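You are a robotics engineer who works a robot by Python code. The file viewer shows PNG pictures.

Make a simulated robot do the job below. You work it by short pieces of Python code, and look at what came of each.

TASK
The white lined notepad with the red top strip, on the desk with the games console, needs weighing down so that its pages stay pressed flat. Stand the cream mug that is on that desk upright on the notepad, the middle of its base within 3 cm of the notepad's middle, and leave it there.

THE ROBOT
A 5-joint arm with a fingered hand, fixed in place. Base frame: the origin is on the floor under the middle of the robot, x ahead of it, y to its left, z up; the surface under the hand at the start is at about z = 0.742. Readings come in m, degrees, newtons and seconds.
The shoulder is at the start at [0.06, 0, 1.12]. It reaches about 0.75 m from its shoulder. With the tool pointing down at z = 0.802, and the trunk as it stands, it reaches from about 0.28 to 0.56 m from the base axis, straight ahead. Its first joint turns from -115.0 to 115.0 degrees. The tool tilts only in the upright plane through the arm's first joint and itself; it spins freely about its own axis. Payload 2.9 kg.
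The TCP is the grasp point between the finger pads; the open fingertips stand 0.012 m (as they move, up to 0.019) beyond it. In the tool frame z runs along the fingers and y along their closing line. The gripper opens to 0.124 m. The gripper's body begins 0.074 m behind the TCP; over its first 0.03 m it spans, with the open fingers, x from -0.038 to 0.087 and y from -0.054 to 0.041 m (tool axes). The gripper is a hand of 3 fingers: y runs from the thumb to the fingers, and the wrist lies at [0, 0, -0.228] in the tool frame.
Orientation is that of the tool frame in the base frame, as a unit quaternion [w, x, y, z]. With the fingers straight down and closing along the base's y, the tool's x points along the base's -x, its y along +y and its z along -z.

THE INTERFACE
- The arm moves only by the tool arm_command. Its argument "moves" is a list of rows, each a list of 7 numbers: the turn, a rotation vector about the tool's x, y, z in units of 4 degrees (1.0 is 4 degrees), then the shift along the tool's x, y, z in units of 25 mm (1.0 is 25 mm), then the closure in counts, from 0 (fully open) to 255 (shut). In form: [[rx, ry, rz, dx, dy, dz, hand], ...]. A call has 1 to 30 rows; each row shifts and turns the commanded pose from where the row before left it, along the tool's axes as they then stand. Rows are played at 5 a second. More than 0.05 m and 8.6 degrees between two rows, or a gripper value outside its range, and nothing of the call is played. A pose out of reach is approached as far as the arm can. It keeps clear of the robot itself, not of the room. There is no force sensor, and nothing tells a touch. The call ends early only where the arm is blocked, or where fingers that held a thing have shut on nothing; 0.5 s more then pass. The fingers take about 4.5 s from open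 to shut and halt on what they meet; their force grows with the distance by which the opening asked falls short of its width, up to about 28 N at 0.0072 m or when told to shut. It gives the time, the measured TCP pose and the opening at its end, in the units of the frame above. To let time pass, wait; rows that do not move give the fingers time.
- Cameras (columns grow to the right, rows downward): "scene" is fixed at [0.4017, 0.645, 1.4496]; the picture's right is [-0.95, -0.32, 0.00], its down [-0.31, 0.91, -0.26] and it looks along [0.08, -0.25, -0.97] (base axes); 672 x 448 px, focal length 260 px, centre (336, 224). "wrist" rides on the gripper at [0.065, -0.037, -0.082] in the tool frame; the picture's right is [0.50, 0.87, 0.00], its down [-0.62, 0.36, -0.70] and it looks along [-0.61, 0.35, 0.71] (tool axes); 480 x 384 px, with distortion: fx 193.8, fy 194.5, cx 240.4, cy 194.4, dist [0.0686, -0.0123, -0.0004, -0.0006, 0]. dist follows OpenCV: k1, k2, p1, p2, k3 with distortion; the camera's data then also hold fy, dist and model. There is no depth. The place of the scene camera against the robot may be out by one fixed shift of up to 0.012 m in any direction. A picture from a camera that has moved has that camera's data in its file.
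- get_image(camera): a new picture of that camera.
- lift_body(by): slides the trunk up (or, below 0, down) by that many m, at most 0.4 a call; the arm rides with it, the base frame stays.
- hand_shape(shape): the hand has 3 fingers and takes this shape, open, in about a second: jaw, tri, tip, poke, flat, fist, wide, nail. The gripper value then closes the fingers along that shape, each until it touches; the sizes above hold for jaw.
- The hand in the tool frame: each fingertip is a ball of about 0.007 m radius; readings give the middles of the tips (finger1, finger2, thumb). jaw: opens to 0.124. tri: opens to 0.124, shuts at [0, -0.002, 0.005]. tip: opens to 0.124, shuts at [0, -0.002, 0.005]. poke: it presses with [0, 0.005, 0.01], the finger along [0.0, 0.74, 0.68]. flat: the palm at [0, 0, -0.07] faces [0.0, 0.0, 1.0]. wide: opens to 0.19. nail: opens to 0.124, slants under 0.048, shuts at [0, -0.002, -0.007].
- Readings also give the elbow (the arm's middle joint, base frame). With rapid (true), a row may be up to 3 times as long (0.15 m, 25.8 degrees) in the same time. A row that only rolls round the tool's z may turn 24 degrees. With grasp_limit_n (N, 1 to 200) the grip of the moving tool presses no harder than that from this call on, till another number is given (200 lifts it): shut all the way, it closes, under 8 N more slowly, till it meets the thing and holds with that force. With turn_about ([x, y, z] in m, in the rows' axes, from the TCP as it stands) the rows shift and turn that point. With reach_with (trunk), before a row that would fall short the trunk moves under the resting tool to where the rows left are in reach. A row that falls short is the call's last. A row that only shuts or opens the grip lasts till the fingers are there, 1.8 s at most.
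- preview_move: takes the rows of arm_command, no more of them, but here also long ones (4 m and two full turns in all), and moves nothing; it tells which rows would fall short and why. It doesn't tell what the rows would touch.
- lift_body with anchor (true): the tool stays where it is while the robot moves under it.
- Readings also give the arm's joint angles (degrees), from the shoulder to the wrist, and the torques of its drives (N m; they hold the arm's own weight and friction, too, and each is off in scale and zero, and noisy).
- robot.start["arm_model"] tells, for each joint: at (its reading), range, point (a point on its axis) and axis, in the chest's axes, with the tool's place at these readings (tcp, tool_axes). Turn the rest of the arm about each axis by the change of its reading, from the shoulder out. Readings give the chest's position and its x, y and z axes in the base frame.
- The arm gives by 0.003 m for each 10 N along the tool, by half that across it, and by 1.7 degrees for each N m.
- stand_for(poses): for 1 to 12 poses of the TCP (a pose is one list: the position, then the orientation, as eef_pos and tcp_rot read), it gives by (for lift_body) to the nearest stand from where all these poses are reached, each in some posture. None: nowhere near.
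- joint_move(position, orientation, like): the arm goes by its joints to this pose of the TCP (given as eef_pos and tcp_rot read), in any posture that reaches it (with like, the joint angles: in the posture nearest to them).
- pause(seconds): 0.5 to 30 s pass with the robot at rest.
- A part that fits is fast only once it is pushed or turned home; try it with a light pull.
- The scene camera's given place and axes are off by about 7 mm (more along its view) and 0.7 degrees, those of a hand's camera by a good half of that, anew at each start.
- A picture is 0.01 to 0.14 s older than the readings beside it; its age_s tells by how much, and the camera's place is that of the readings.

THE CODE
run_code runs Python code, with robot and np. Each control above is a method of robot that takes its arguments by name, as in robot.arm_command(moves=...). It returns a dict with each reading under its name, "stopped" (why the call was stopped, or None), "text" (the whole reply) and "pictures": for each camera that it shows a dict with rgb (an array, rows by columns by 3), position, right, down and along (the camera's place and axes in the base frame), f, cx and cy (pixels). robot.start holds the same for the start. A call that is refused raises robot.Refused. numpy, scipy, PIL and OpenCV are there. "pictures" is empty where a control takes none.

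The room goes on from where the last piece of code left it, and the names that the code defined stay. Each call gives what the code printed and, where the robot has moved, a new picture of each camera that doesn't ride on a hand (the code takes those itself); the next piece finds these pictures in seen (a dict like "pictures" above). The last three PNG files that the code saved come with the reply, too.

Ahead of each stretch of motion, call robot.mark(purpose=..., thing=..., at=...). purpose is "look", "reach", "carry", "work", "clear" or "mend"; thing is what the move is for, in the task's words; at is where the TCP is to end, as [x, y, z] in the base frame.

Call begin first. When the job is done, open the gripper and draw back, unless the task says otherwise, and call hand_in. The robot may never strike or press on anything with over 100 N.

Request:
begin()

```text
The code runs in /workdir/runs/start0.
time: 0.0
eef_pos: [0.2829, 0.259, 1.0021]
tcp_rot: [0.0, 0.0, 1.0, -0.001]
opening: 0.1239
shape: jaw
fingertips: [[0.059, 0.0342, 0.0053], [-0.0584, 0.0347, 0.0057], [-0.0003, -0.0692, 0.0059]]
joint angles: [-49.0, 26.3, 0.0, 109.5, 0.0, 44.2, -41.0]
joint torques: [-0.02, -6.94, 0.34, -2.01, -0.03, 0.01, 0.06]
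elbow: [0.1667, 0.1212, 1.3679]
trunk travel left (down, up): [-0.661, 0.329]
chest position: [-0.0001, 0.0019, 1.1206]
chest axes: [[1.0, 0.0, -0.0001], [0.0, 1.0, -0.0021], [0.0001, 0.0021, 1.0]]
at 0 s; pictures: scene
```

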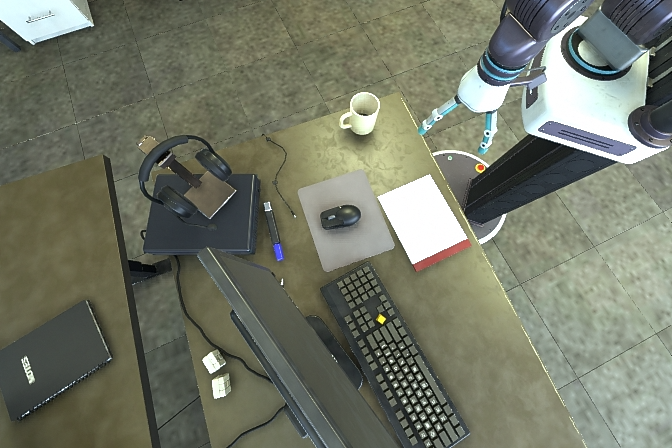

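```python
import pprint, cv2
from PIL import Image
s=robot.start
pprint.pprint({k:v for k,v in s.items() if k not in('pictures','text')})
p=s['pictures']['scene']
print({k:v for k,v in p.items() if k!='rgb'})
im=Image.fromarray(p['rgb'])
im.crop((290,70,500,290)).resize((1050,1100),Image.LANCZOS).save('a.png')
im.crop((325,80,395,150)).resize((980,980),Image.BICUBIC).save('b.png')
w=robot.get_image(camera='wrist')
pw=w['pictures']['wrist']
print({k:v for k,v in pw.items() if k!='rgb'})
Image.fromarray(pw['rgb']).resize((960,768),Image.LANCZOS).save('w.png')
```

```text
{'arm_model': {'at': [-48.96, 26.3, 0.0, 109.46, 0.0, 44.2, -41.04],
               'axis': [[0.0001, 0.0021, -1.0],
                        [-0.7542, 0.6566, 0.0014],
                        [0.0, 0.0, 0.0],
                        [-0.7542, 0.6566, 0.0014],
                        [0.0, 0.0, 0.0],
                        [-0.7542, 0.6566, 0.0014],
                        [0.0006, 0.0027, -1.0]],
               'point': [[0.0599, -0.0022, -0.0999],
                         [0.0599, -0.0024, 0.0001],
                         [0.0856, 0.0269, 0.0792],
                         [0.1648, 0.1175, 0.2491],
                         [0.2135, 0.1735, 0.2204],
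                         [0.284, 0.2547, 0.1104],
                         [0.284, 0.2549, 0.0404]],
               'range': [[-112.0, 112.0],
                         [-18.0, 155.0],
                         [0.0, 0.0],
                         [2.0, 147.0],
                         [0.0, 0.0],
                         [-115.0, 115.0],
                         [-172.0, 172.0]],
               'slides': [False, False, False, False, False, False, False],
               'tcp': [0.2841, 0.2553, -0.1178],
               'tool_axes': [[-1.0, 0.0001, -0.0006],
                             [0.0, 1.0, 0.0027],
                             [0.0006, 0.0027, -1.0]]},
 'chest axes': [[1.0, 0.0, -0.0001],
                [0.0, 1.0, -0.0021],
                [0.0001, 0.0021, 1.0]],
 'chest position': [-0.0001, 0.0019, 1.1206],
 'eef_pos': [0.2829, 0.259, 1.0021],
 'elbow': [0.1667, 0.1212, 1.3679],
 'fingertips': [[0.059, 0.0342, 0.0053],
                [-0.0584, 0.0347, 0.0057],
                [-0.0003, -0.0692, 0.0059]],
 'joint angles': [-49.0, 26.3, 0.0, 109.5, 0.0, 44.2, -41.0],
 'joint torques': [-0.02, -6.94, 0.34, -2.01, -0.03, 0.01, 0.06],
 'opening': 0.1239,
 'shape': 'jaw',
 'stopped': None,
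 'tcp_rot': [0.0, 0.0, 1.0, -0.001],
 'time': 0.0,
 'trunk travel left (down, up)': [-0.661, 0.329]}
{'position': array([0.4017, 0.645 , 1.4496]), 'right': array([-0.9458, -0.3247,  0.    ]), 'down': array([-0.3134,  0.9129, -0.2616]), 'along': array([ 0.0849, -0.2474, -0.9652]), 'f': 260.0, 'cx': 336.0, 'cy': 224.0, 'age_s': 0.047}
{'position': array([0.2182, 0.223 , 1.0828]), 'right': array([-0.4994,  0.8664, -0.0016]), 'down': array([0.6181, 0.3574, 0.7001]), 'along': array([ 0.6072,  0.3487, -0.714 ]), 'f': 193.8, 'cx': 240.4, 'cy': 194.4, 'fy': 194.5, 'dist': array([ 0.0686, -0.0123, -0.0004, -0.0006,  0.    ]), 'model': 'radial', 'age_s': 0.018}
at 0 s; pictures: a.png, b.png, w.png
```

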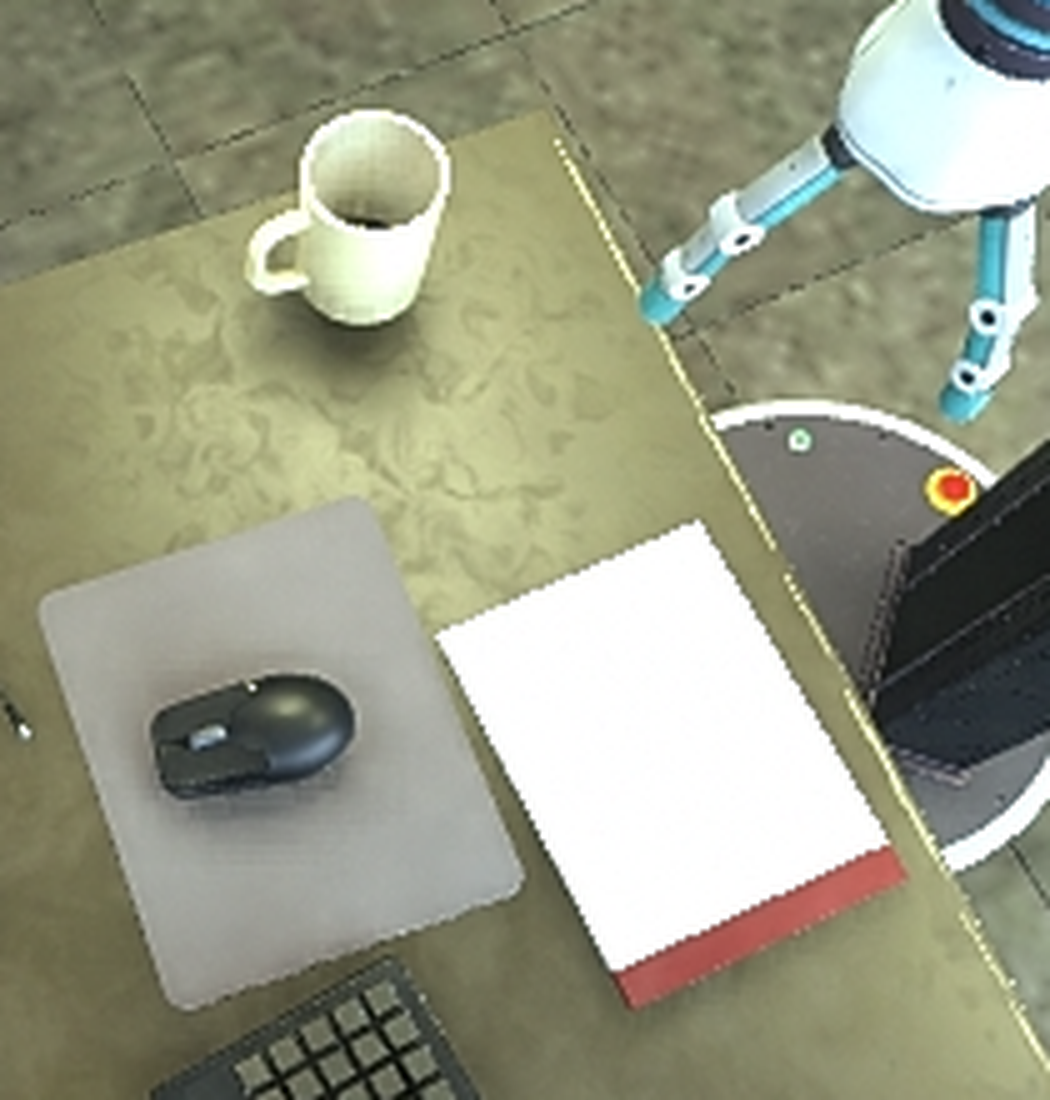

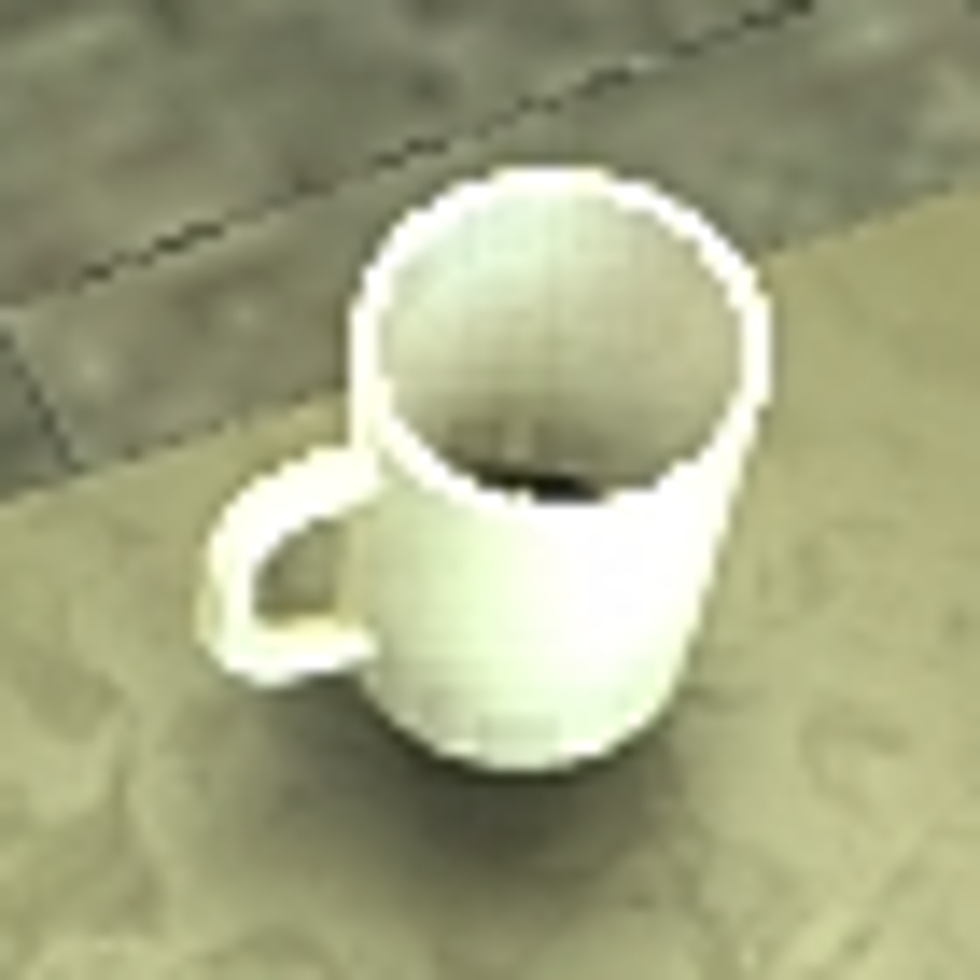

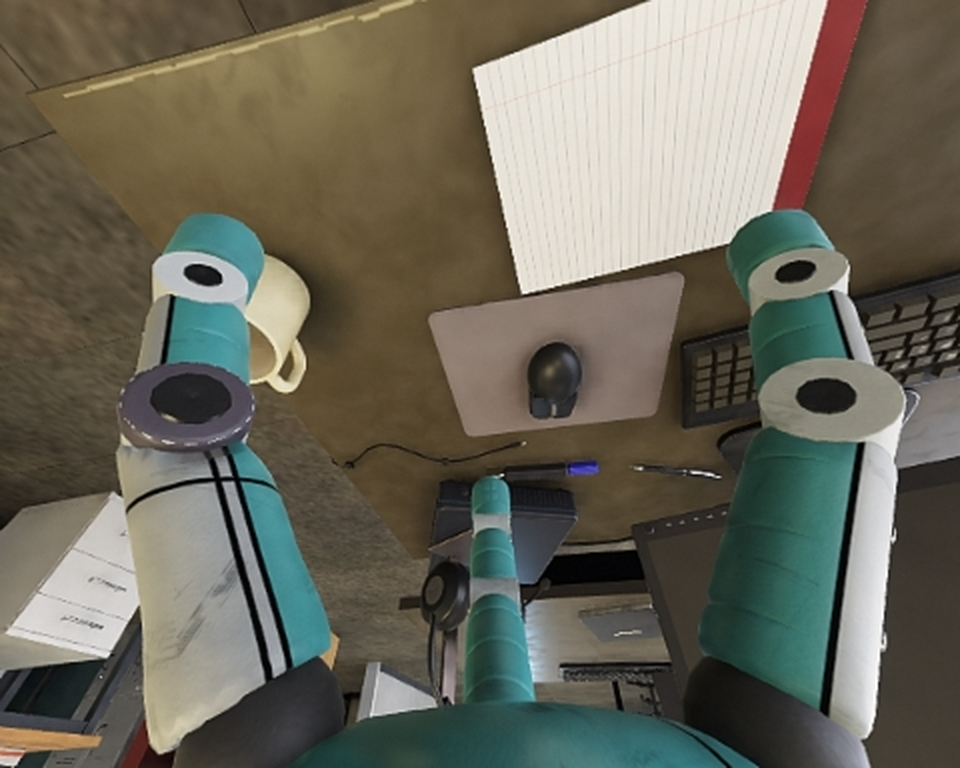

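```python
from scipy.spatial.transform import Rotation as Rot
from scipy.optimize import least_squares
def ray(c,u,v):
    if 'dist' in c:
        K=np.array([[c['f'],0,c['cx']],[0,c['fy'],c['cy']],[0,0,1]])
        x,y=cv2.undistortPoints(np.array([[[u,v]]],float),K,np.array(c['dist'])).ravel()
    else: x,y=(u-c['cx'])/c['f'],(v-c['cy'])/c['f']
    d=c['along']+x*c['right']+y*c['down']; return d/np.linalg.norm(d)
def onz(c,u,v,z):
    d=ray(c,u,v); return c['position']+d*(z-c['position'][2])/d[2]
def proj(c,P):
    P=np.atleast_2d(P)-c['position']
    X=np.c_[P@c['right'],P@c['down'],P@c['along']]
    K=np.array([[c['f'],0,c['cx']],[0,c.get('fy',c['f']),c['cy']],[0,0,1]])
    return cv2.projectPoints(X,np.zeros(3),np.zeros(3),K,np.array(c.get('dist',np.zeros(5)),float))[0].reshape(-1,2)
def tri(obs):
    A=np.zeros((3,3));b=np.zeros(3)
    for c,u,v in obs:
        d=ray(c,u,v);M=np.eye(3)-np.outer(d,d);A+=M;b+=M@c['position']
    X=np.linalg.solve(A,b)
    return X,[np.linalg.norm(np.cross(ray(c,u,v),X-c['position'])) for c,u,v in obs]
np.set_printoptions(precision=4,suppress=True)
A=lambda x,y:(290+x/5-.5,70+y/5-.5)
B=lambda x,y:(325+x/14-.5,80+y/14-.5)
W=lambda x,y:(x/2-.5,y/2-.5)
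cs=[(699,519),(436,636),(634,1009),(908,878)]
for z in(.742,.75):
    P=np.array([onz(p,*A(*q),z) for q in cs]);print(z,P,P.mean(0))
for a,b in [((699,519),(473,69)),((436,636),(523,294)),((548,109),(27,93))]:
    print(tri([(p,*A(*a)),(pw,*W(*b))]), onz(pw,*W(*b),.745), onz(p,*A(*a),.745))
for z in (.82,.83,.84,.85,.86):
    R=np.array([onz(p,*B(*q),z) for q in [(352,340),(772,345),(560,168),(565,525)]]);print(z,R.mean(0),np.linalg.norm(R[0]-R[1]),np.linalg.norm(R[2]-R[3]))
print([onz(p,*B(*q),.742) for q in [(525,772),(365,690),(680,690)]])
```

```text
0.742 [[0.252  0.2255 0.742 ]
 [0.3789 0.3476 0.742 ]
 [0.2171 0.5181 0.742 ]
 [0.0918 0.3996 0.742 ]] [0.235  0.3727 0.742 ]
0.75 [[0.2537 0.2303 0.75  ]
 [0.3791 0.351  0.75  ]
 [0.2192 0.5196 0.75  ]
 [0.0953 0.4024 0.75  ]] [0.2368 0.3758 0.75  ]
(array([0.253 , 0.2341, 0.7548]), [np.float64(0.0020215703708469845), np.float64(0.002021570370846906)]) [0.2521 0.2354 0.745 ] [0.2527 0.2273 0.745 ]
(array([0.3748, 0.3537, 0.7492]), [np.float64(0.005182748477046471), np.float64(0.005182748477046399)]) [0.3719 0.3576 0.745 ] [0.379  0.3489 0.745 ]
(array([ 0.4132, -0.0085,  0.7579]), [np.float64(0.004040499256960004), np.float64(0.00404049925696006)]) [ 0.418  -0.0129  0.745 ] [ 0.4147 -0.0261  0.745 ]
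0.82 [0.4951 0.1198 0.82  ] 0.08600245948974015 0.08657464424010601
0.83 [0.4936 0.1281 0.83  ] 0.08463647379263502 0.08519957047517424
0.84 [0.4921 0.1364 0.84  ] 0.08327048809552984 0.08382449671024247
0.85 [0.4907 0.1448 0.85  ] 0.08190450239842473 0.08244942294531075
0.86 [0.4892 0.1531 0.86  ] 0.08053851670131953 0.0810743491803789
[array([0.4809, 0.1651, 0.742 ]), array([0.5211, 0.1567, 0.742 ]), array([0.4545, 0.1339, 0.742 ])]
at 0 s; pictures: none, as the robot has not moved
```

```python
Image.fromarray(pw['rgb']).crop((100,115,180,205)).resize((960,1080),Image.BICUBIC).save('a.png')
im.crop((405,55,525,165)).resize((1080,990),Image.BICUBIC).save('b.png')
def Rq(q): return Rot.from_quat([q[1],q[2],q[3],q[0]])
R0=Rq(s['tcp_rot']);P0=np.array(s['eef_pos'])
tips=P0+R0.apply(s['fingertips'])
print((proj(p,tips)+.5-[405,55])*9, (proj(pw,tips)+.5)*2)
```

```text
[[681.6148 849.887 ]
 [154.9522 699.926 ]
 [509.5687 399.574 ]] [[742.0277 247.3923]
 [481.5599 488.7315]
 [207.5092 244.5863]]
at 0 s; pictures: a.png, b.png
```

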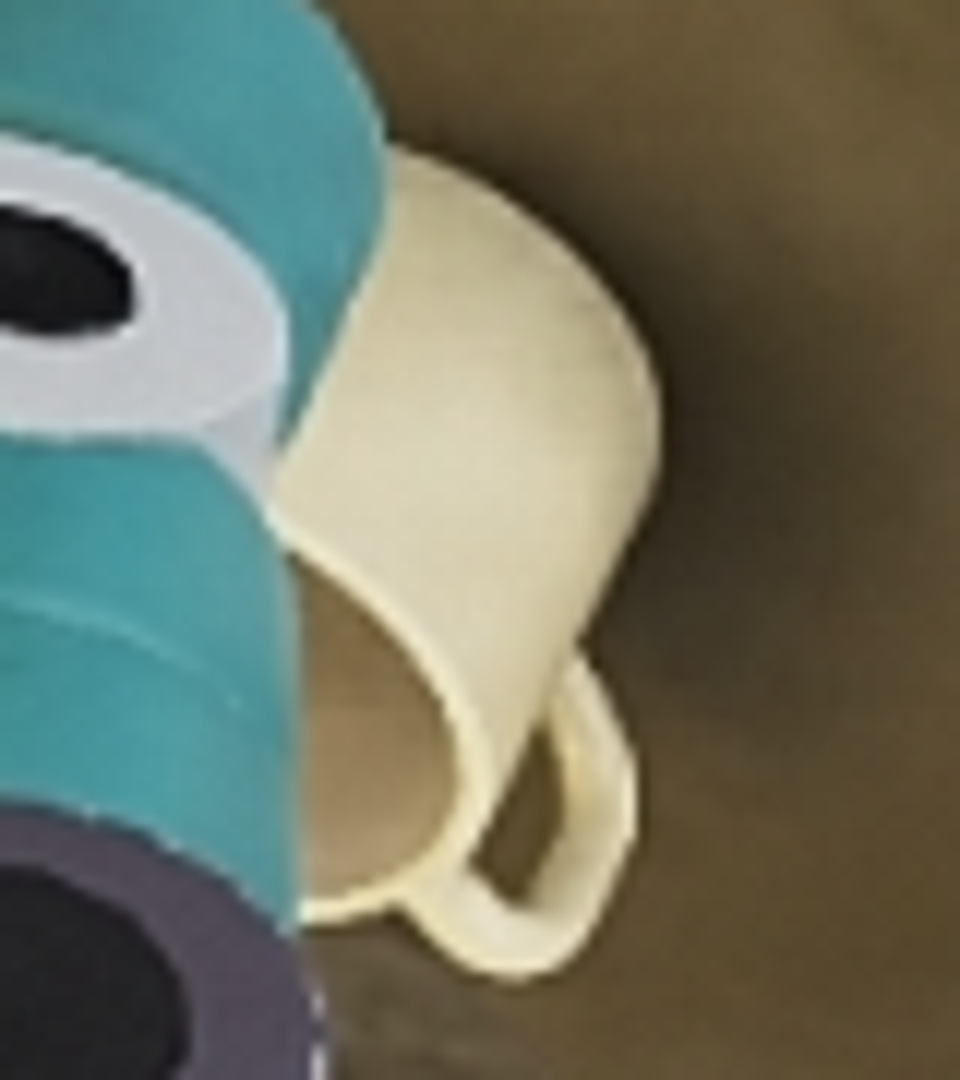

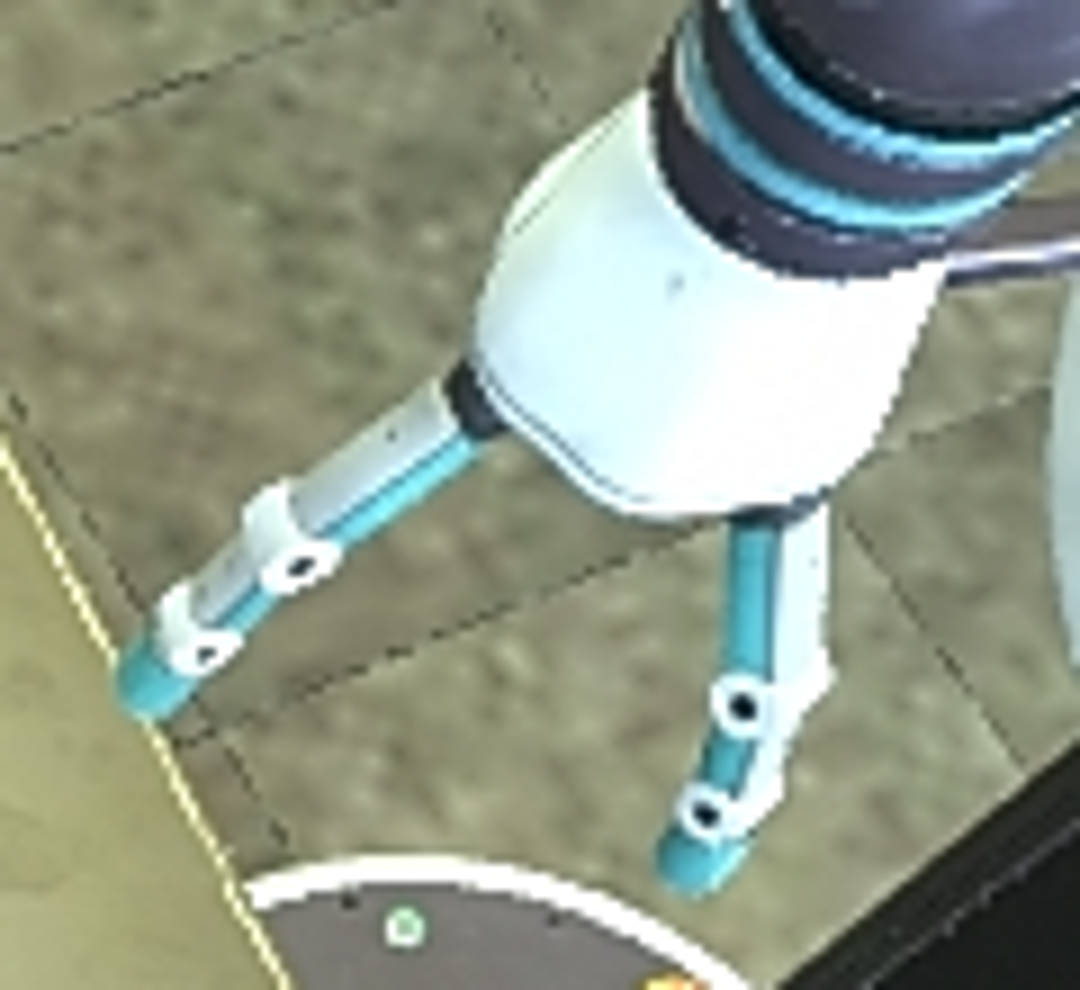

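```python
C=lambda x,y:(100+x/12-.5,115+y/12-.5)
th=np.linspace(0,2*np.pi,1441)
def circ(x,y,z,r): return np.c_[x+r*np.cos(th),y+r*np.sin(th),np.full_like(th,z)]
def sd(c,P,pts):
    cont=cv2.convexHull(proj(c,P).astype(np.float32))
    return [cv2.pointPolygonTest(cont,(float(u),float(v)),True) for u,v in pts]
s_rim=[B(*q) for q in [(353,340),(770,345),(560,170),(405,225),(720,228),(560,523)]]
s_sil=[B(*q) for q in [(525,770),(420,740),(630,742),(365,685),(685,670),(725,545),(343,580)]]
w_rim=[C(*q) for q in [(275,510),(380,585),(460,685),(495,770),(380,912),(310,923)]]
w_sil=[C(*q) for q in [(400,147),(500,190),(600,280),(660,400),(645,510),(580,635),(520,770)]]
def res(x,use,z0=.742):
    r=[]
    top=circ(x[0],x[1],x[2],x[3]);allp=np.r_[top,circ(x[0],x[1],z0+.003,x[3])]
    if 's' in use: r+=sd(p,top,s_rim)+sd(p,allp,s_sil)
    if 'w' in use: r+=sd(pw,top,w_rim)+sd(pw,allp,w_sil)
    return np.array(r)
for use in ('s','w','sw'):
    f=least_squares(res,[.49,.135,.84,.041],args=(use,),diff_step=1e-3);print(use,f.x,np.abs(f.fun).max())
print('handle',onz(p,*B(215,600),.795),onz(pw,*C(590,900),.80),tri([(p,*B(365,465)),(pw,*C(435,885))]))
print('joints')
D=lambda x,y:(405+x/9-.5,55+y/9-.5)
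for a,b in [((283,540),(493,592)),((188,630),(492,522)),((155,685),(490,492))]:
    X,e=tri([(p,*D(*a)),(pw,*W(*b))]);print(R0.inv().apply(X-P0),e)
```

```text
s [0.4941 0.1265 0.8287 0.0417] 0.6581688173214519
w [0.4971 0.1417 0.8274 0.0424] 0.9315365166615307
sw [0.4941 0.1385 0.8317 0.0435] 3.7935324960498256
handle [0.5484 0.183  0.795 ] [0.5375 0.1982 0.8   ] (array([0.5186, 0.1762, 0.8303]), [np.float64(0.006626135985820208), np.float64(0.006626135985820326)])
joints
[-0.047   0.0287 -0.0395] [np.float64(0.0035663786338332205), np.float64(0.0035663786338332596)]
[-0.0559  0.0336 -0.0123] [np.float64(0.004115265111133837), np.float64(0.004115265111133884)]
[-0.058   0.0358  0.0028] [np.float64(0.0026746349360180334), np.float64(0.002674634936018139)]
at 0 s; pictures: none, as the robot has not moved
```

```python
cmdP=P0.copy();cmdR=R0
Rdown=Rq([0,0,1,0])
def yawR(a): return Rot.from_euler('z',a,degrees=True)*Rdown
def bez(Q,t):
    Q=np.array(Q,float)
    while len(Q)>1: Q=Q[:-1]*(1-t)+Q[1:]*t
    return Q[0]
def plan(ctrl,R1,n,hand):
    Q=[cmdP]+list(ctrl)
    tt=np.linspace(0,1,400);pts=np.array([bez(Q,t) for t in tt])
    L=np.r_[0,np.cumsum(np.linalg.norm(np.diff(pts,axis=0),axis=1))]
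    rv=(cmdR.inv()*R1).as_rotvec()
    rows=[];P,R=cmdP,cmdR
    for i in range(1,n+1):
        u=i/n;u=u*u*(3-2*u)
        Pn=bez(Q,np.interp(u*L[-1],L,tt));Rn=cmdR*Rot.from_rotvec(rv*u)
        h=hand if np.isscalar(hand) else hand[0]+(hand[1]-hand[0])*i/n
        rows.append([*(np.degrees((R.inv()*Rn).as_rotvec())/4),*(R.inv().apply(Pn-P)/.025),h])
        P,R=Pn,Rn
    return [[float(v) for v in r] for r in rows],P,R
def go(ctrl,R1,n,hand,**k):
    global cmdP,cmdR
    rows,P,R=plan(ctrl,R1,n,hand)
    r=robot.arm_command(moves=rows,**k);cmdP,cmdR=P,R
    print(r['text']);return r
def quat(R): q=R.as_quat();return [float(q[3]),*map(float,q[:3])]
print(robot.stand_for(poses=[[.496,.137,.885,*quat(yawR(-42))],[.496,.137,.80,*quat(yawR(-42))],[.235,.38,.81,*quat(yawR(0))],[.235,.38,.98,*quat(yawR(0))]])['text'])
ctrl=[[.48,.146,.99],[.496,.137,.885]]
pv=robot.preview_move(moves=plan(ctrl,yawR(-42),13,0)[0]);print(pv)
```

```text
by: 0.0
{'stopped': None, 'text': 'every row is in reach\nfingertips at the last pose, as now bent (base frame): [[0.476, 0.202, 0.879], [0.564, 0.123, 0.879], [0.451, 0.086, 0.879]]', 'every row is in reach': '', 'fingertips at the last pose, as now bent (base frame)': [[0.476, 0.202, 0.879], [0.564, 0.123, 0.879], [0.451, 0.086, 0.879]], 'pictures': {}}
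at 0 s; pictures: scene
```

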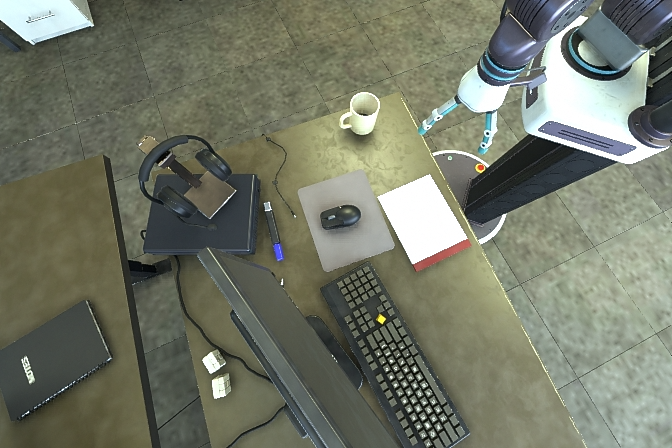

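```python
robot.mark(purpose="reach",thing="cream mug",at=[.496,.137,.81])
r=go(ctrl,yawR(-42),13,0)
pw2=robot.get_image(camera='wrist')['pictures']['wrist']
Image.fromarray(pw2['rgb']).resize((1440,1152),Image.BICUBIC).save('w.png')
```

```text
time: 3.6
eef_pos: [0.4976, 0.1379, 0.8849]
tcp_rot: [0.0, 0.358, 0.934, -0.001]
opening: 0.1239
shape: jaw
fingertips: [[0.059, 0.0342, 0.0053], [-0.0584, 0.0347, 0.0057], [-0.0003, -0.0692, 0.0059]]
joint angles: [-17.3, 59.0, 0.0, 73.8, 0.0, 47.2, -30.7]
joint torques: [-0.01, -10.95, 0.26, -1.95, -0.04, 0.04, 0.04]
elbow: [0.3171, 0.0797, 1.2414]
joints allow a turn about the tool's z of: [200.0, -140.0]
trunk travel left (down, up): [-0.661, 0.329]
chest position: [0.0008, 0.0007, 1.1195]
chest axes: [[1.0, 0.0, -0.001], [0.0, 1.0, -0.0017], [0.001, 0.0017, 1.0]]
at 4 s; pictures: scene, w.png
```

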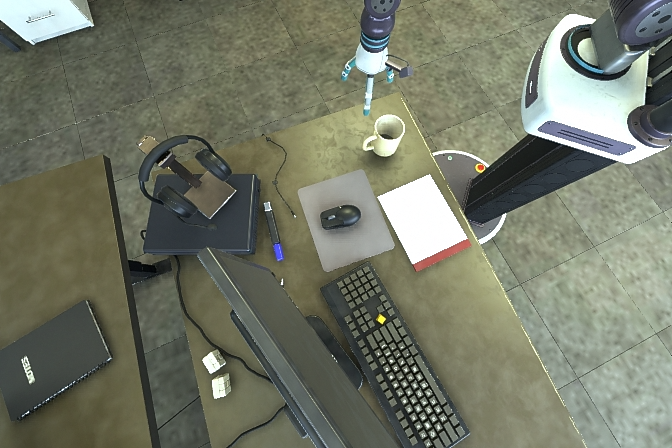

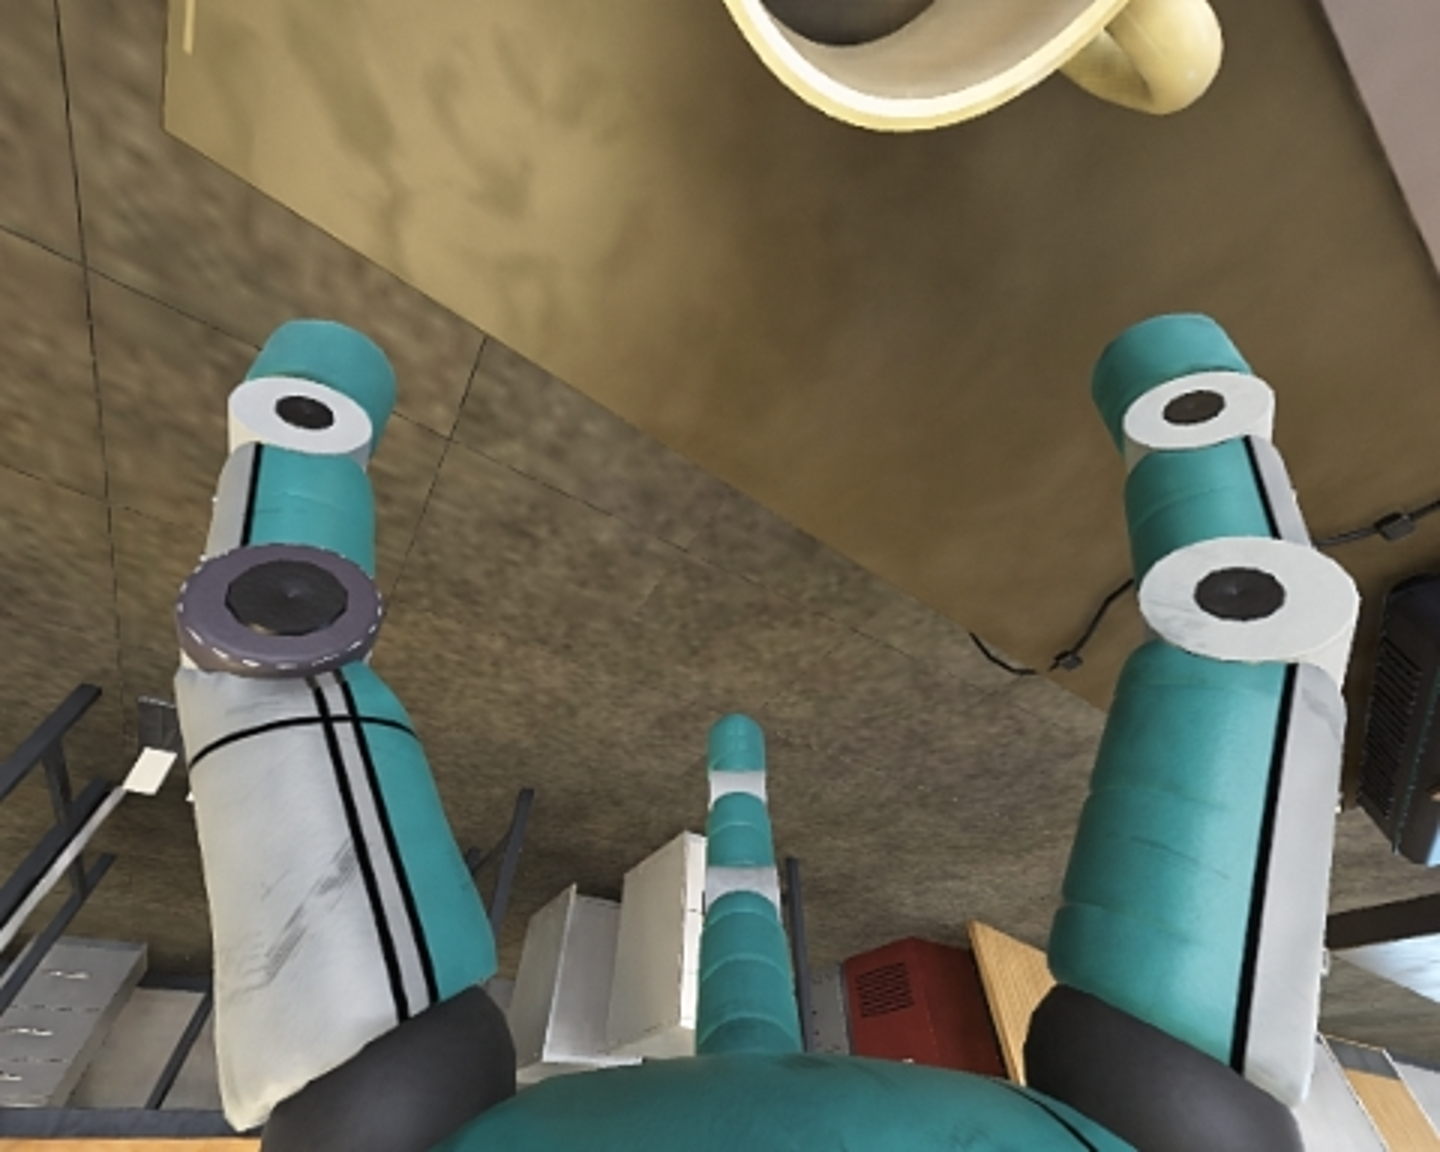

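```python
p2=seen['scene']
p3=robot.get_image(camera='scene')['pictures']['scene']
pw3=robot.get_image(camera='wrist')['pictures']['wrist']
Image.fromarray(p3['rgb']).crop((350,100,420,170)).resize((980,980),Image.BICUBIC).save('b.png')
d=np.abs(p3['rgb'].astype(int)-p['rgb'].astype(int)).max(2)
d2=np.abs(p3['rgb'].astype(int)-p2['rgb'].astype(int)).max(2)
Image.fromarray(np.clip(np.r_[d,d2]*3,0,255).astype(np.uint8)).save('a.png')
print((np.abs(pw3['rgb'].astype(int)-pw2['rgb'].astype(int)).max(2)>40).sum())
E=lambda x,y:(x/3-.5,y/3-.5)
rim=[E(*q) for q in [(724,2),(755,52),(800,100),(850,124),(905,132),(970,120),(1030,89),(1085,48),(1128,3)]]
for z in (.82,.829,.84):
    Q=np.array([onz(pw2,*q,z)[:2] for q in rim])
    f=least_squares(lambda x:np.linalg.norm(Q-x[:2],axis=1)-x[2],[.41,.18,.04]);print(z,f.x,np.abs(f.fun).max())
print('handle',onz(pw2,*E(1205,45),.81),onz(pw2,*E(1170,30),.825))
print('corner',tri([(pw,*W(27,93)),(pw2,*E(164,128))]))
```

```text
0
0.82 [0.4083 0.1928 0.0448] 0.00020399232348319168
0.829 [0.4093 0.1904 0.0421] 0.00019152842595000774
0.84 [0.4105 0.1874 0.0387] 0.00017629478139471327
handle [0.454 0.241 0.81 ] [0.4477 0.2262 0.825 ]
corner (array([ 0.4229, -0.0191,  0.7369]), [np.float64(0.00043141007638973803), np.float64(0.00043141007638971803)])
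at 4 s; pictures: b.png, a.png
```

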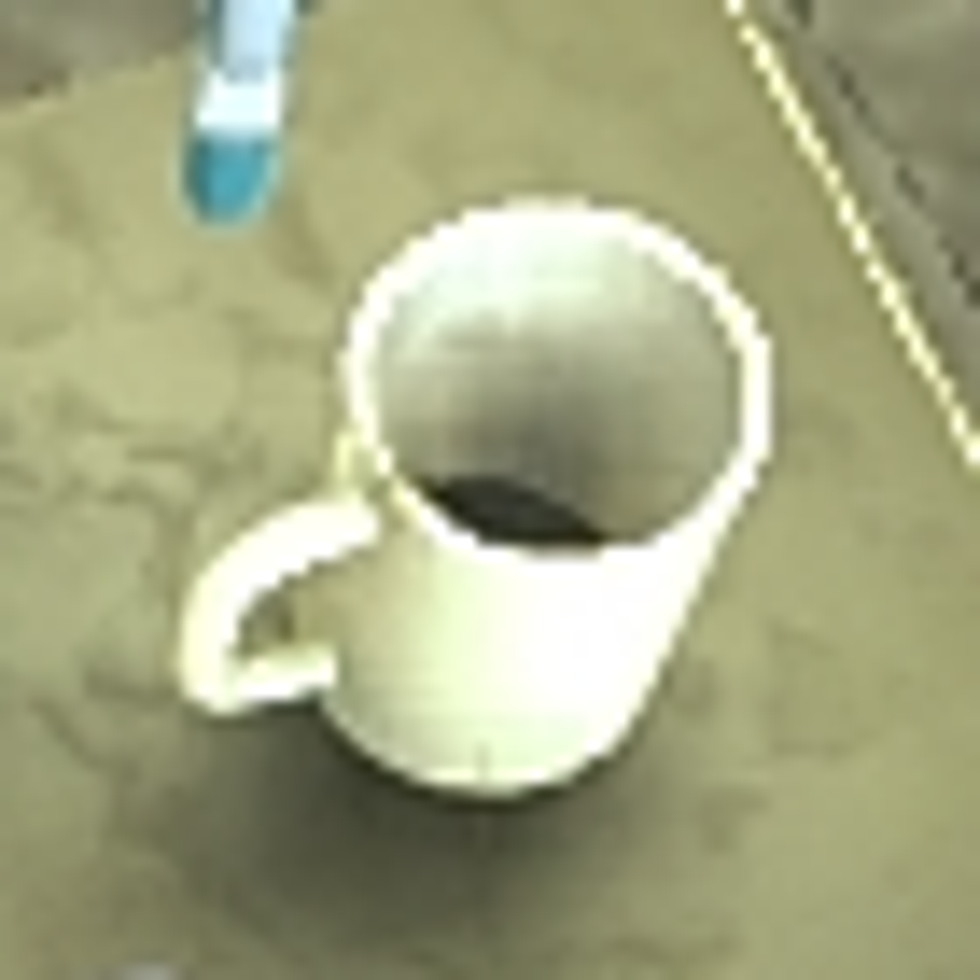

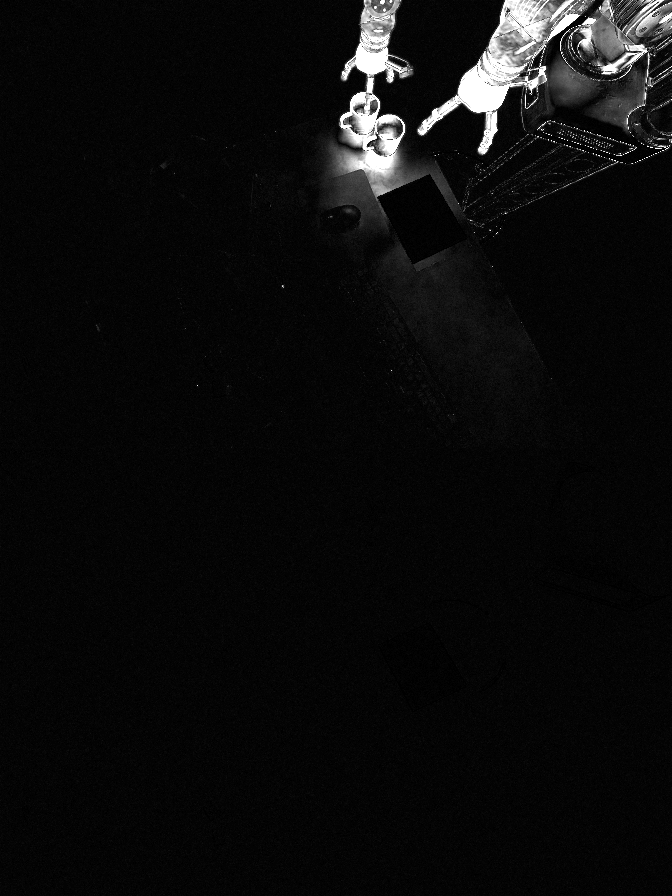

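```python
F=lambda x,y:(350+x/14-.5,100+y/14-.5)
print('scene rim',np.mean([onz(p3,*F(*q),.829) for q in [(342,380),(772,400),(550,200),(565,578)]],0))
robot.mark(purpose="reach",thing="cream mug",at=[.408,.189,.81])
r=go([[.425,.179,.895],[.408,.189,.865]],yawR(-43),7,0)
pw4=robot.get_image(camera='wrist')['pictures']['wrist']
Image.fromarray(pw4['rgb']).resize((1440,1152),Image.BICUBIC).save('w.png')
```

```text
scene rim [0.4072 0.1775 0.829 ]
time: 5.4
eef_pos: [0.4098, 0.1894, 0.8644]
tcp_rot: [0.001, 0.366, 0.93, 0.0]
opening: 0.1239
shape: jaw
fingertips: [[0.059, 0.0342, 0.0053], [-0.0584, 0.0347, 0.0057], [-0.0003, -0.0692, 0.0059]]
joint angles: [-28.2, 52.5, 0.0, 97.4, 0.0, 29.9, -18.8]
joint torques: [-0.12, -9.37, 0.26, -1.71, 0.02, 0.07, 0.08]
elbow: [0.2838, 0.12, 1.2725]
joints allow a turn about the tool's z of: [190.0, -150.0]
trunk travel left (down, up): [-0.661, 0.329]
chest position: [0.0005, 0.001, 1.1195]
chest axes: [[1.0, 0.0, -0.0008], [0.0, 1.0, -0.002], [0.0008, 0.002, 1.0]]
at 5 s; pictures: scene, w.png
```

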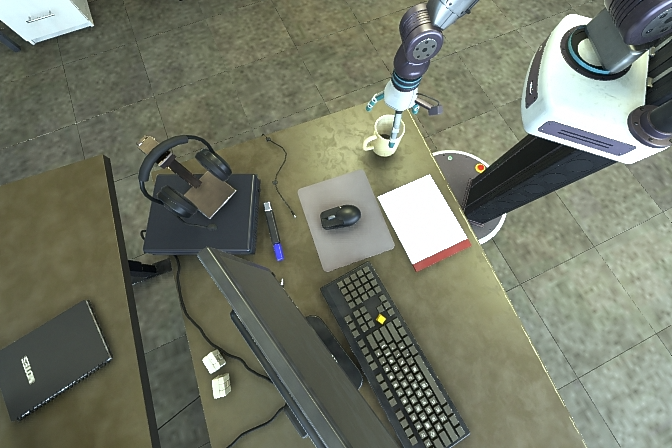

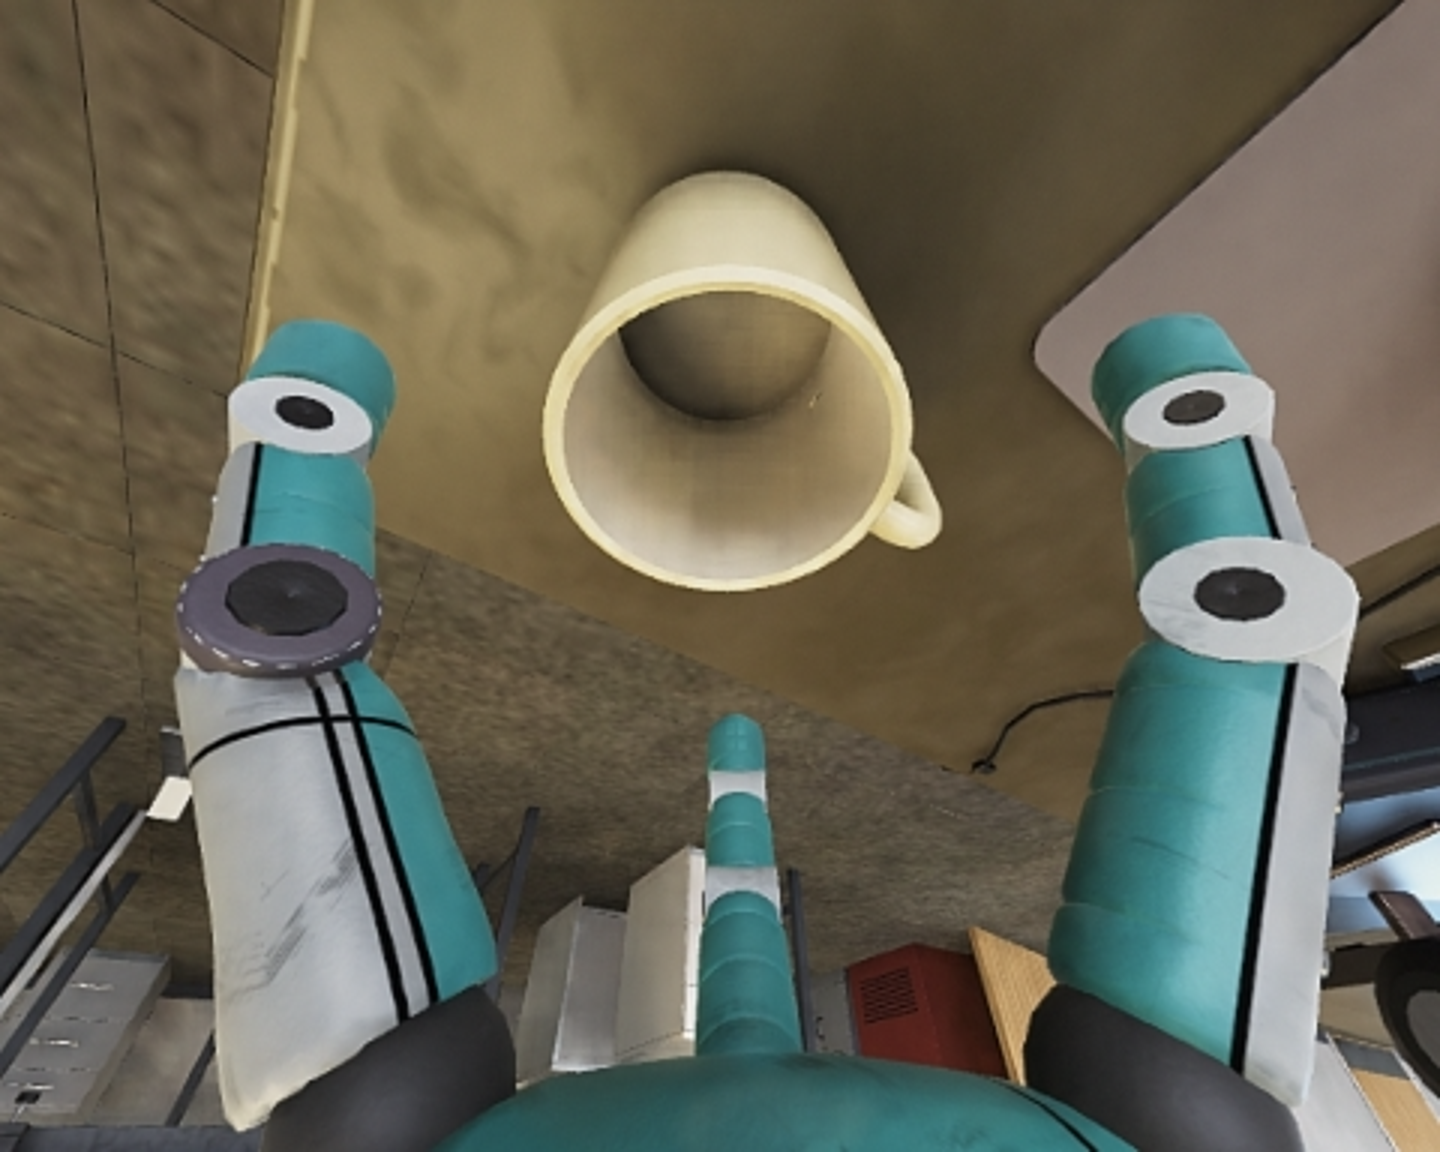

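```python
rim4=[E(*q) for q in [(543,430),(560,510),(620,564),(728,591),(830,563),(890,505),(912,425),(885,345),(820,288),(730,265),(640,289),(575,342)]]
def res2(x):
    top=circ(*x);return np.array(sd(pw2,top,rim)+sd(pw4,top,rim4))
f=least_squares(res2,[.409,.19,.829,.042],diff_step=1e-3);print(f.x,np.abs(f.fun).max())
mug=f.x
for z in (.735,.742,.75): print(z, sd(pw4,np.r_[circ(*mug),circ(mug[0],mug[1],z,mug[3])],[E(728,170),E(660,192),E(800,200)]))
print('handle',onz(pw4,*E(925,530),.812)-[*mug[:3]])
print('corner',tri([(pw,*W(27,93)),(pw2,*E(164,128))]))
```

```text
[0.4094 0.1888 0.833  0.0409] 1.8447668941586526
0.735 [5.658434877862973, 4.363495699723877, 5.05290594737159]
0.742 [3.944738148591522, 3.303410180203256, 4.221663489021205]
0.75 [1.8618503573332357, 1.9091056553819064, 3.073741559090522]
handle [ 0.0476  0.0488 -0.021 ]
corner (array([ 0.4229, -0.0191,  0.7369]), [np.float64(0.00043141007638973803), np.float64(0.00043141007638971803)])
at 5 s; pictures: none, as the robot has not moved
```

```python
robot.mark(purpose="reach",thing="cream mug",at=[.408,.1875,.818])
r=go([[.4072,.1872,.818]],yawR(-43),5,0)
pc=robot.get_image(camera='scene')['pictures']['scene']
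chk=np.abs(pc['rgb'][136:152,362:378].astype(int)-p3['rgb'][136:152,362:378].astype(int)).mean();print('handle patch change',chk)
if chk<25:
    r=robot.arm_command(moves=[[0,0,0,0,0,0,255],[0,0,0,0,0,0,255]],grasp_limit_n=18);print(r['text'])
pw5=robot.get_image(camera='wrist')['pictures']['wrist']
Image.fromarray(pw5['rgb']).resize((1440,1152),Image.BICUBIC).save('w.png')
p5=robot.get_image(camera='scene')['pictures']['scene']
Image.fromarray(p5['rgb']).crop((345,85,435,175)).resize((900,900),Image.BICUBIC).save('b.png')
```

```text
time: 6.8
eef_pos: [0.4089, 0.1891, 0.818]
tcp_rot: [0.001, 0.366, 0.93, -0.001]
opening: 0.1239
shape: jaw
fingertips: [[0.059, 0.0342, 0.0053], [-0.0584, 0.0347, 0.0057], [-0.0003, -0.0692, 0.0059]]
joint angles: [-28.1, 59.8, 0.0, 95.8, 0.0, 24.2, -19.0]
joint torques: [0.19, -9.62, 0.06, -1.02, -0.02, -0.08, -0.01]
elbow: [0.3001, 0.1247, 1.2355]
joints allow a turn about the tool's z of: [190.0, -150.0]
trunk travel left (down, up): [-0.661, 0.329]
chest position: [0.0006, 0.001, 1.1195]
chest axes: [[1.0, 0.0, -0.0009], [0.0, 1.0, -0.002], [0.0009, 0.002, 1.0]]
handle patch change 8.260416666666666
time: 9.7
eef_pos: [0.409, 0.1889, 0.8176]
tcp_rot: [0.001, 0.366, 0.93, 0.0]
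opening: 0.0749
shape: jaw
fingertips: [[0.0368, 0.0206, 0.0052], [-0.0367, 0.0208, 0.0041], [0.0004, -0.0463, 0.0053]]
joint angles: [-28.0, 59.9, 0.0, 95.9, 0.0, 24.0, -19.0]
joint torques: [-0.4, -10.79, 0.35, -1.23, 0.0, 0.02, 0.05]
elbow: [0.3001, 0.1247, 1.2355]
joints allow a turn about the tool's z of: [190.0, -150.0]
trunk travel left (down, up): [-0.661, 0.329]
chest position: [0.0007, 0.0011, 1.1195]
chest axes: [[1.0, 0.0, -0.0009], [0.0, 1.0, -0.002], [0.0009, 0.002, 1.0]]
at 10 s; pictures: scene, w.png, b.png
```

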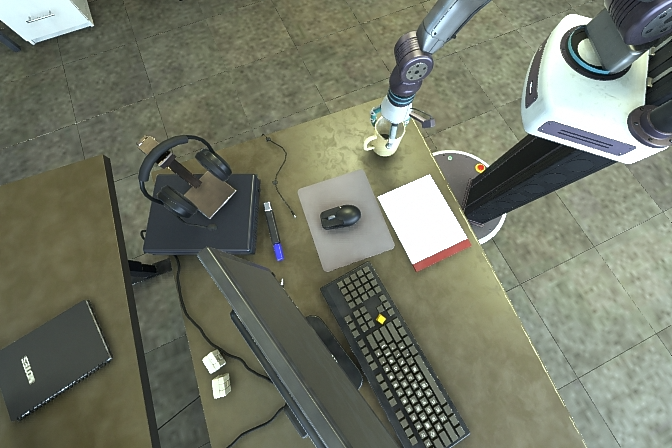

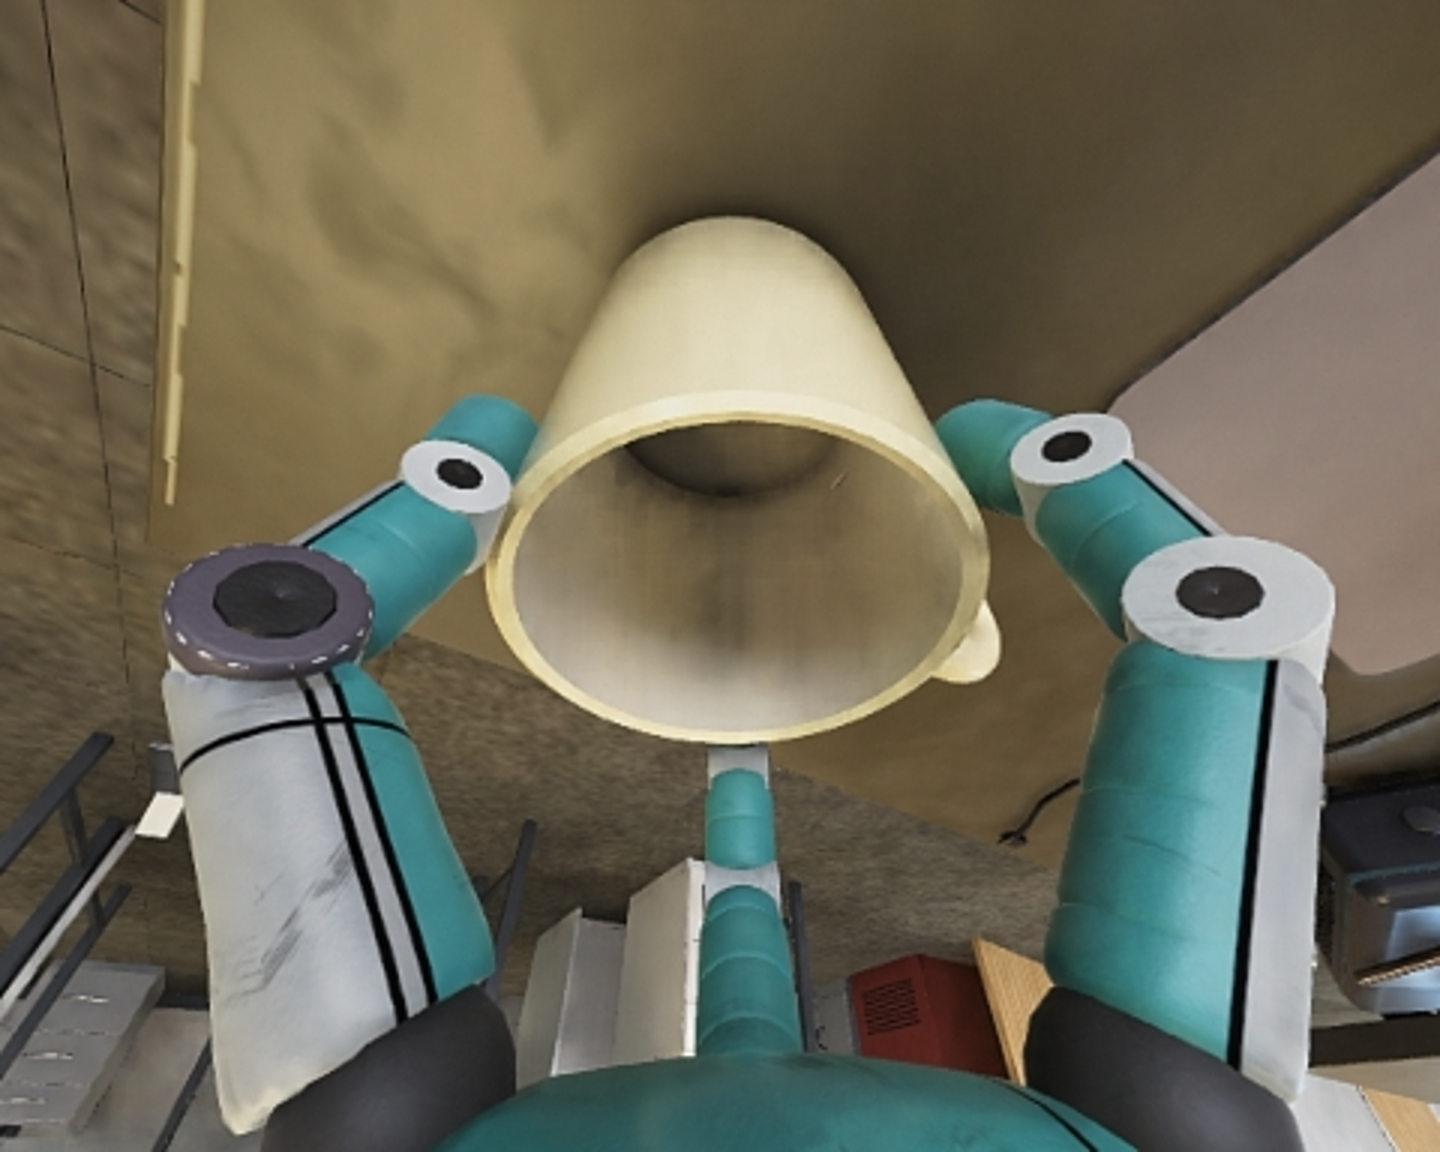

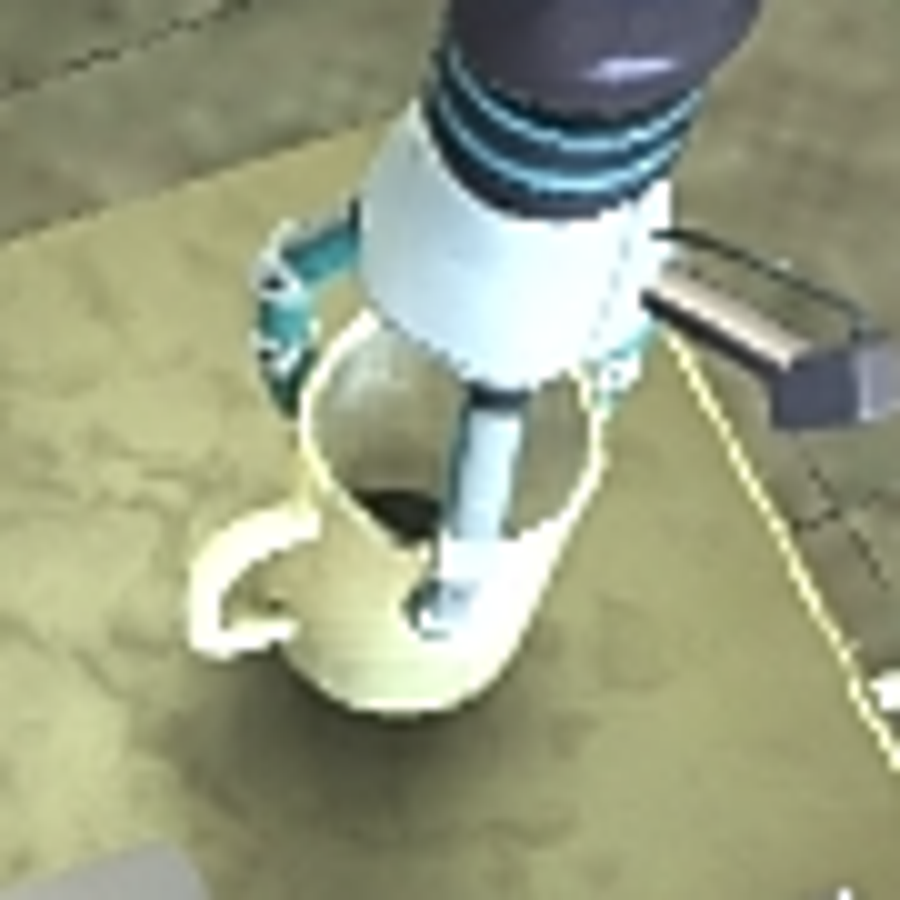

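```python
robot.mark(purpose="carry",thing="cream mug",at=[.233,.381,.823])
ctrl=[[.4072,.1872,.915],[.245,.368,.905],[.232,.380,.855]]
print(robot.preview_move(moves=plan(ctrl,yawR(-43),16,255)[0])['text'])
r=go(ctrl,yawR(-43),16,255)
pw6=robot.get_image(camera='wrist')['pictures']['wrist']
Image.fromarray(pw6['rgb']).resize((1440,1152),Image.BICUBIC).save('w.png')
p6=robot.get_image(camera='scene')['pictures']['scene']
Image.fromarray(p6['rgb']).crop((365,160,495,280)).resize((1040,960),Image.BICUBIC).save('b.png')
```

```text
every row is in reach
fingertips at the last pose, as now bent (base frame): [[0.22, 0.42, 0.849], [0.274, 0.37, 0.849], [0.202, 0.346, 0.849]]
time: 14.2
eef_pos: [0.2337, 0.3797, 0.8525]
tcp_rot: [0.001, 0.366, 0.93, -0.001]
opening: 0.0748
shape: jaw
fingertips: [[0.0368, 0.0206, 0.0052], [-0.0367, 0.0208, 0.0041], [0.0004, -0.0463, 0.0053]]
joint angles: [-65.3, 56.4, 0.0, 90.6, 0.0, 32.8, 18.3]
joint torques: [-0.01, -11.08, 0.41, -2.08, 0.01, 0.01, 0.01]
elbow: [0.1704, 0.2396, 1.2535]
joints allow a turn about the tool's z of: [150.0, -190.0]
trunk travel left (down, up): [-0.661, 0.329]
chest position: [0.0005, 0.0029, 1.1191]
chest axes: [[1.0, 0.0, -0.0001], [0.0, 1.0, -0.0031], [0.0001, 0.0031, 1.0]]
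at 14 s; pictures: scene, w.png, b.png
```

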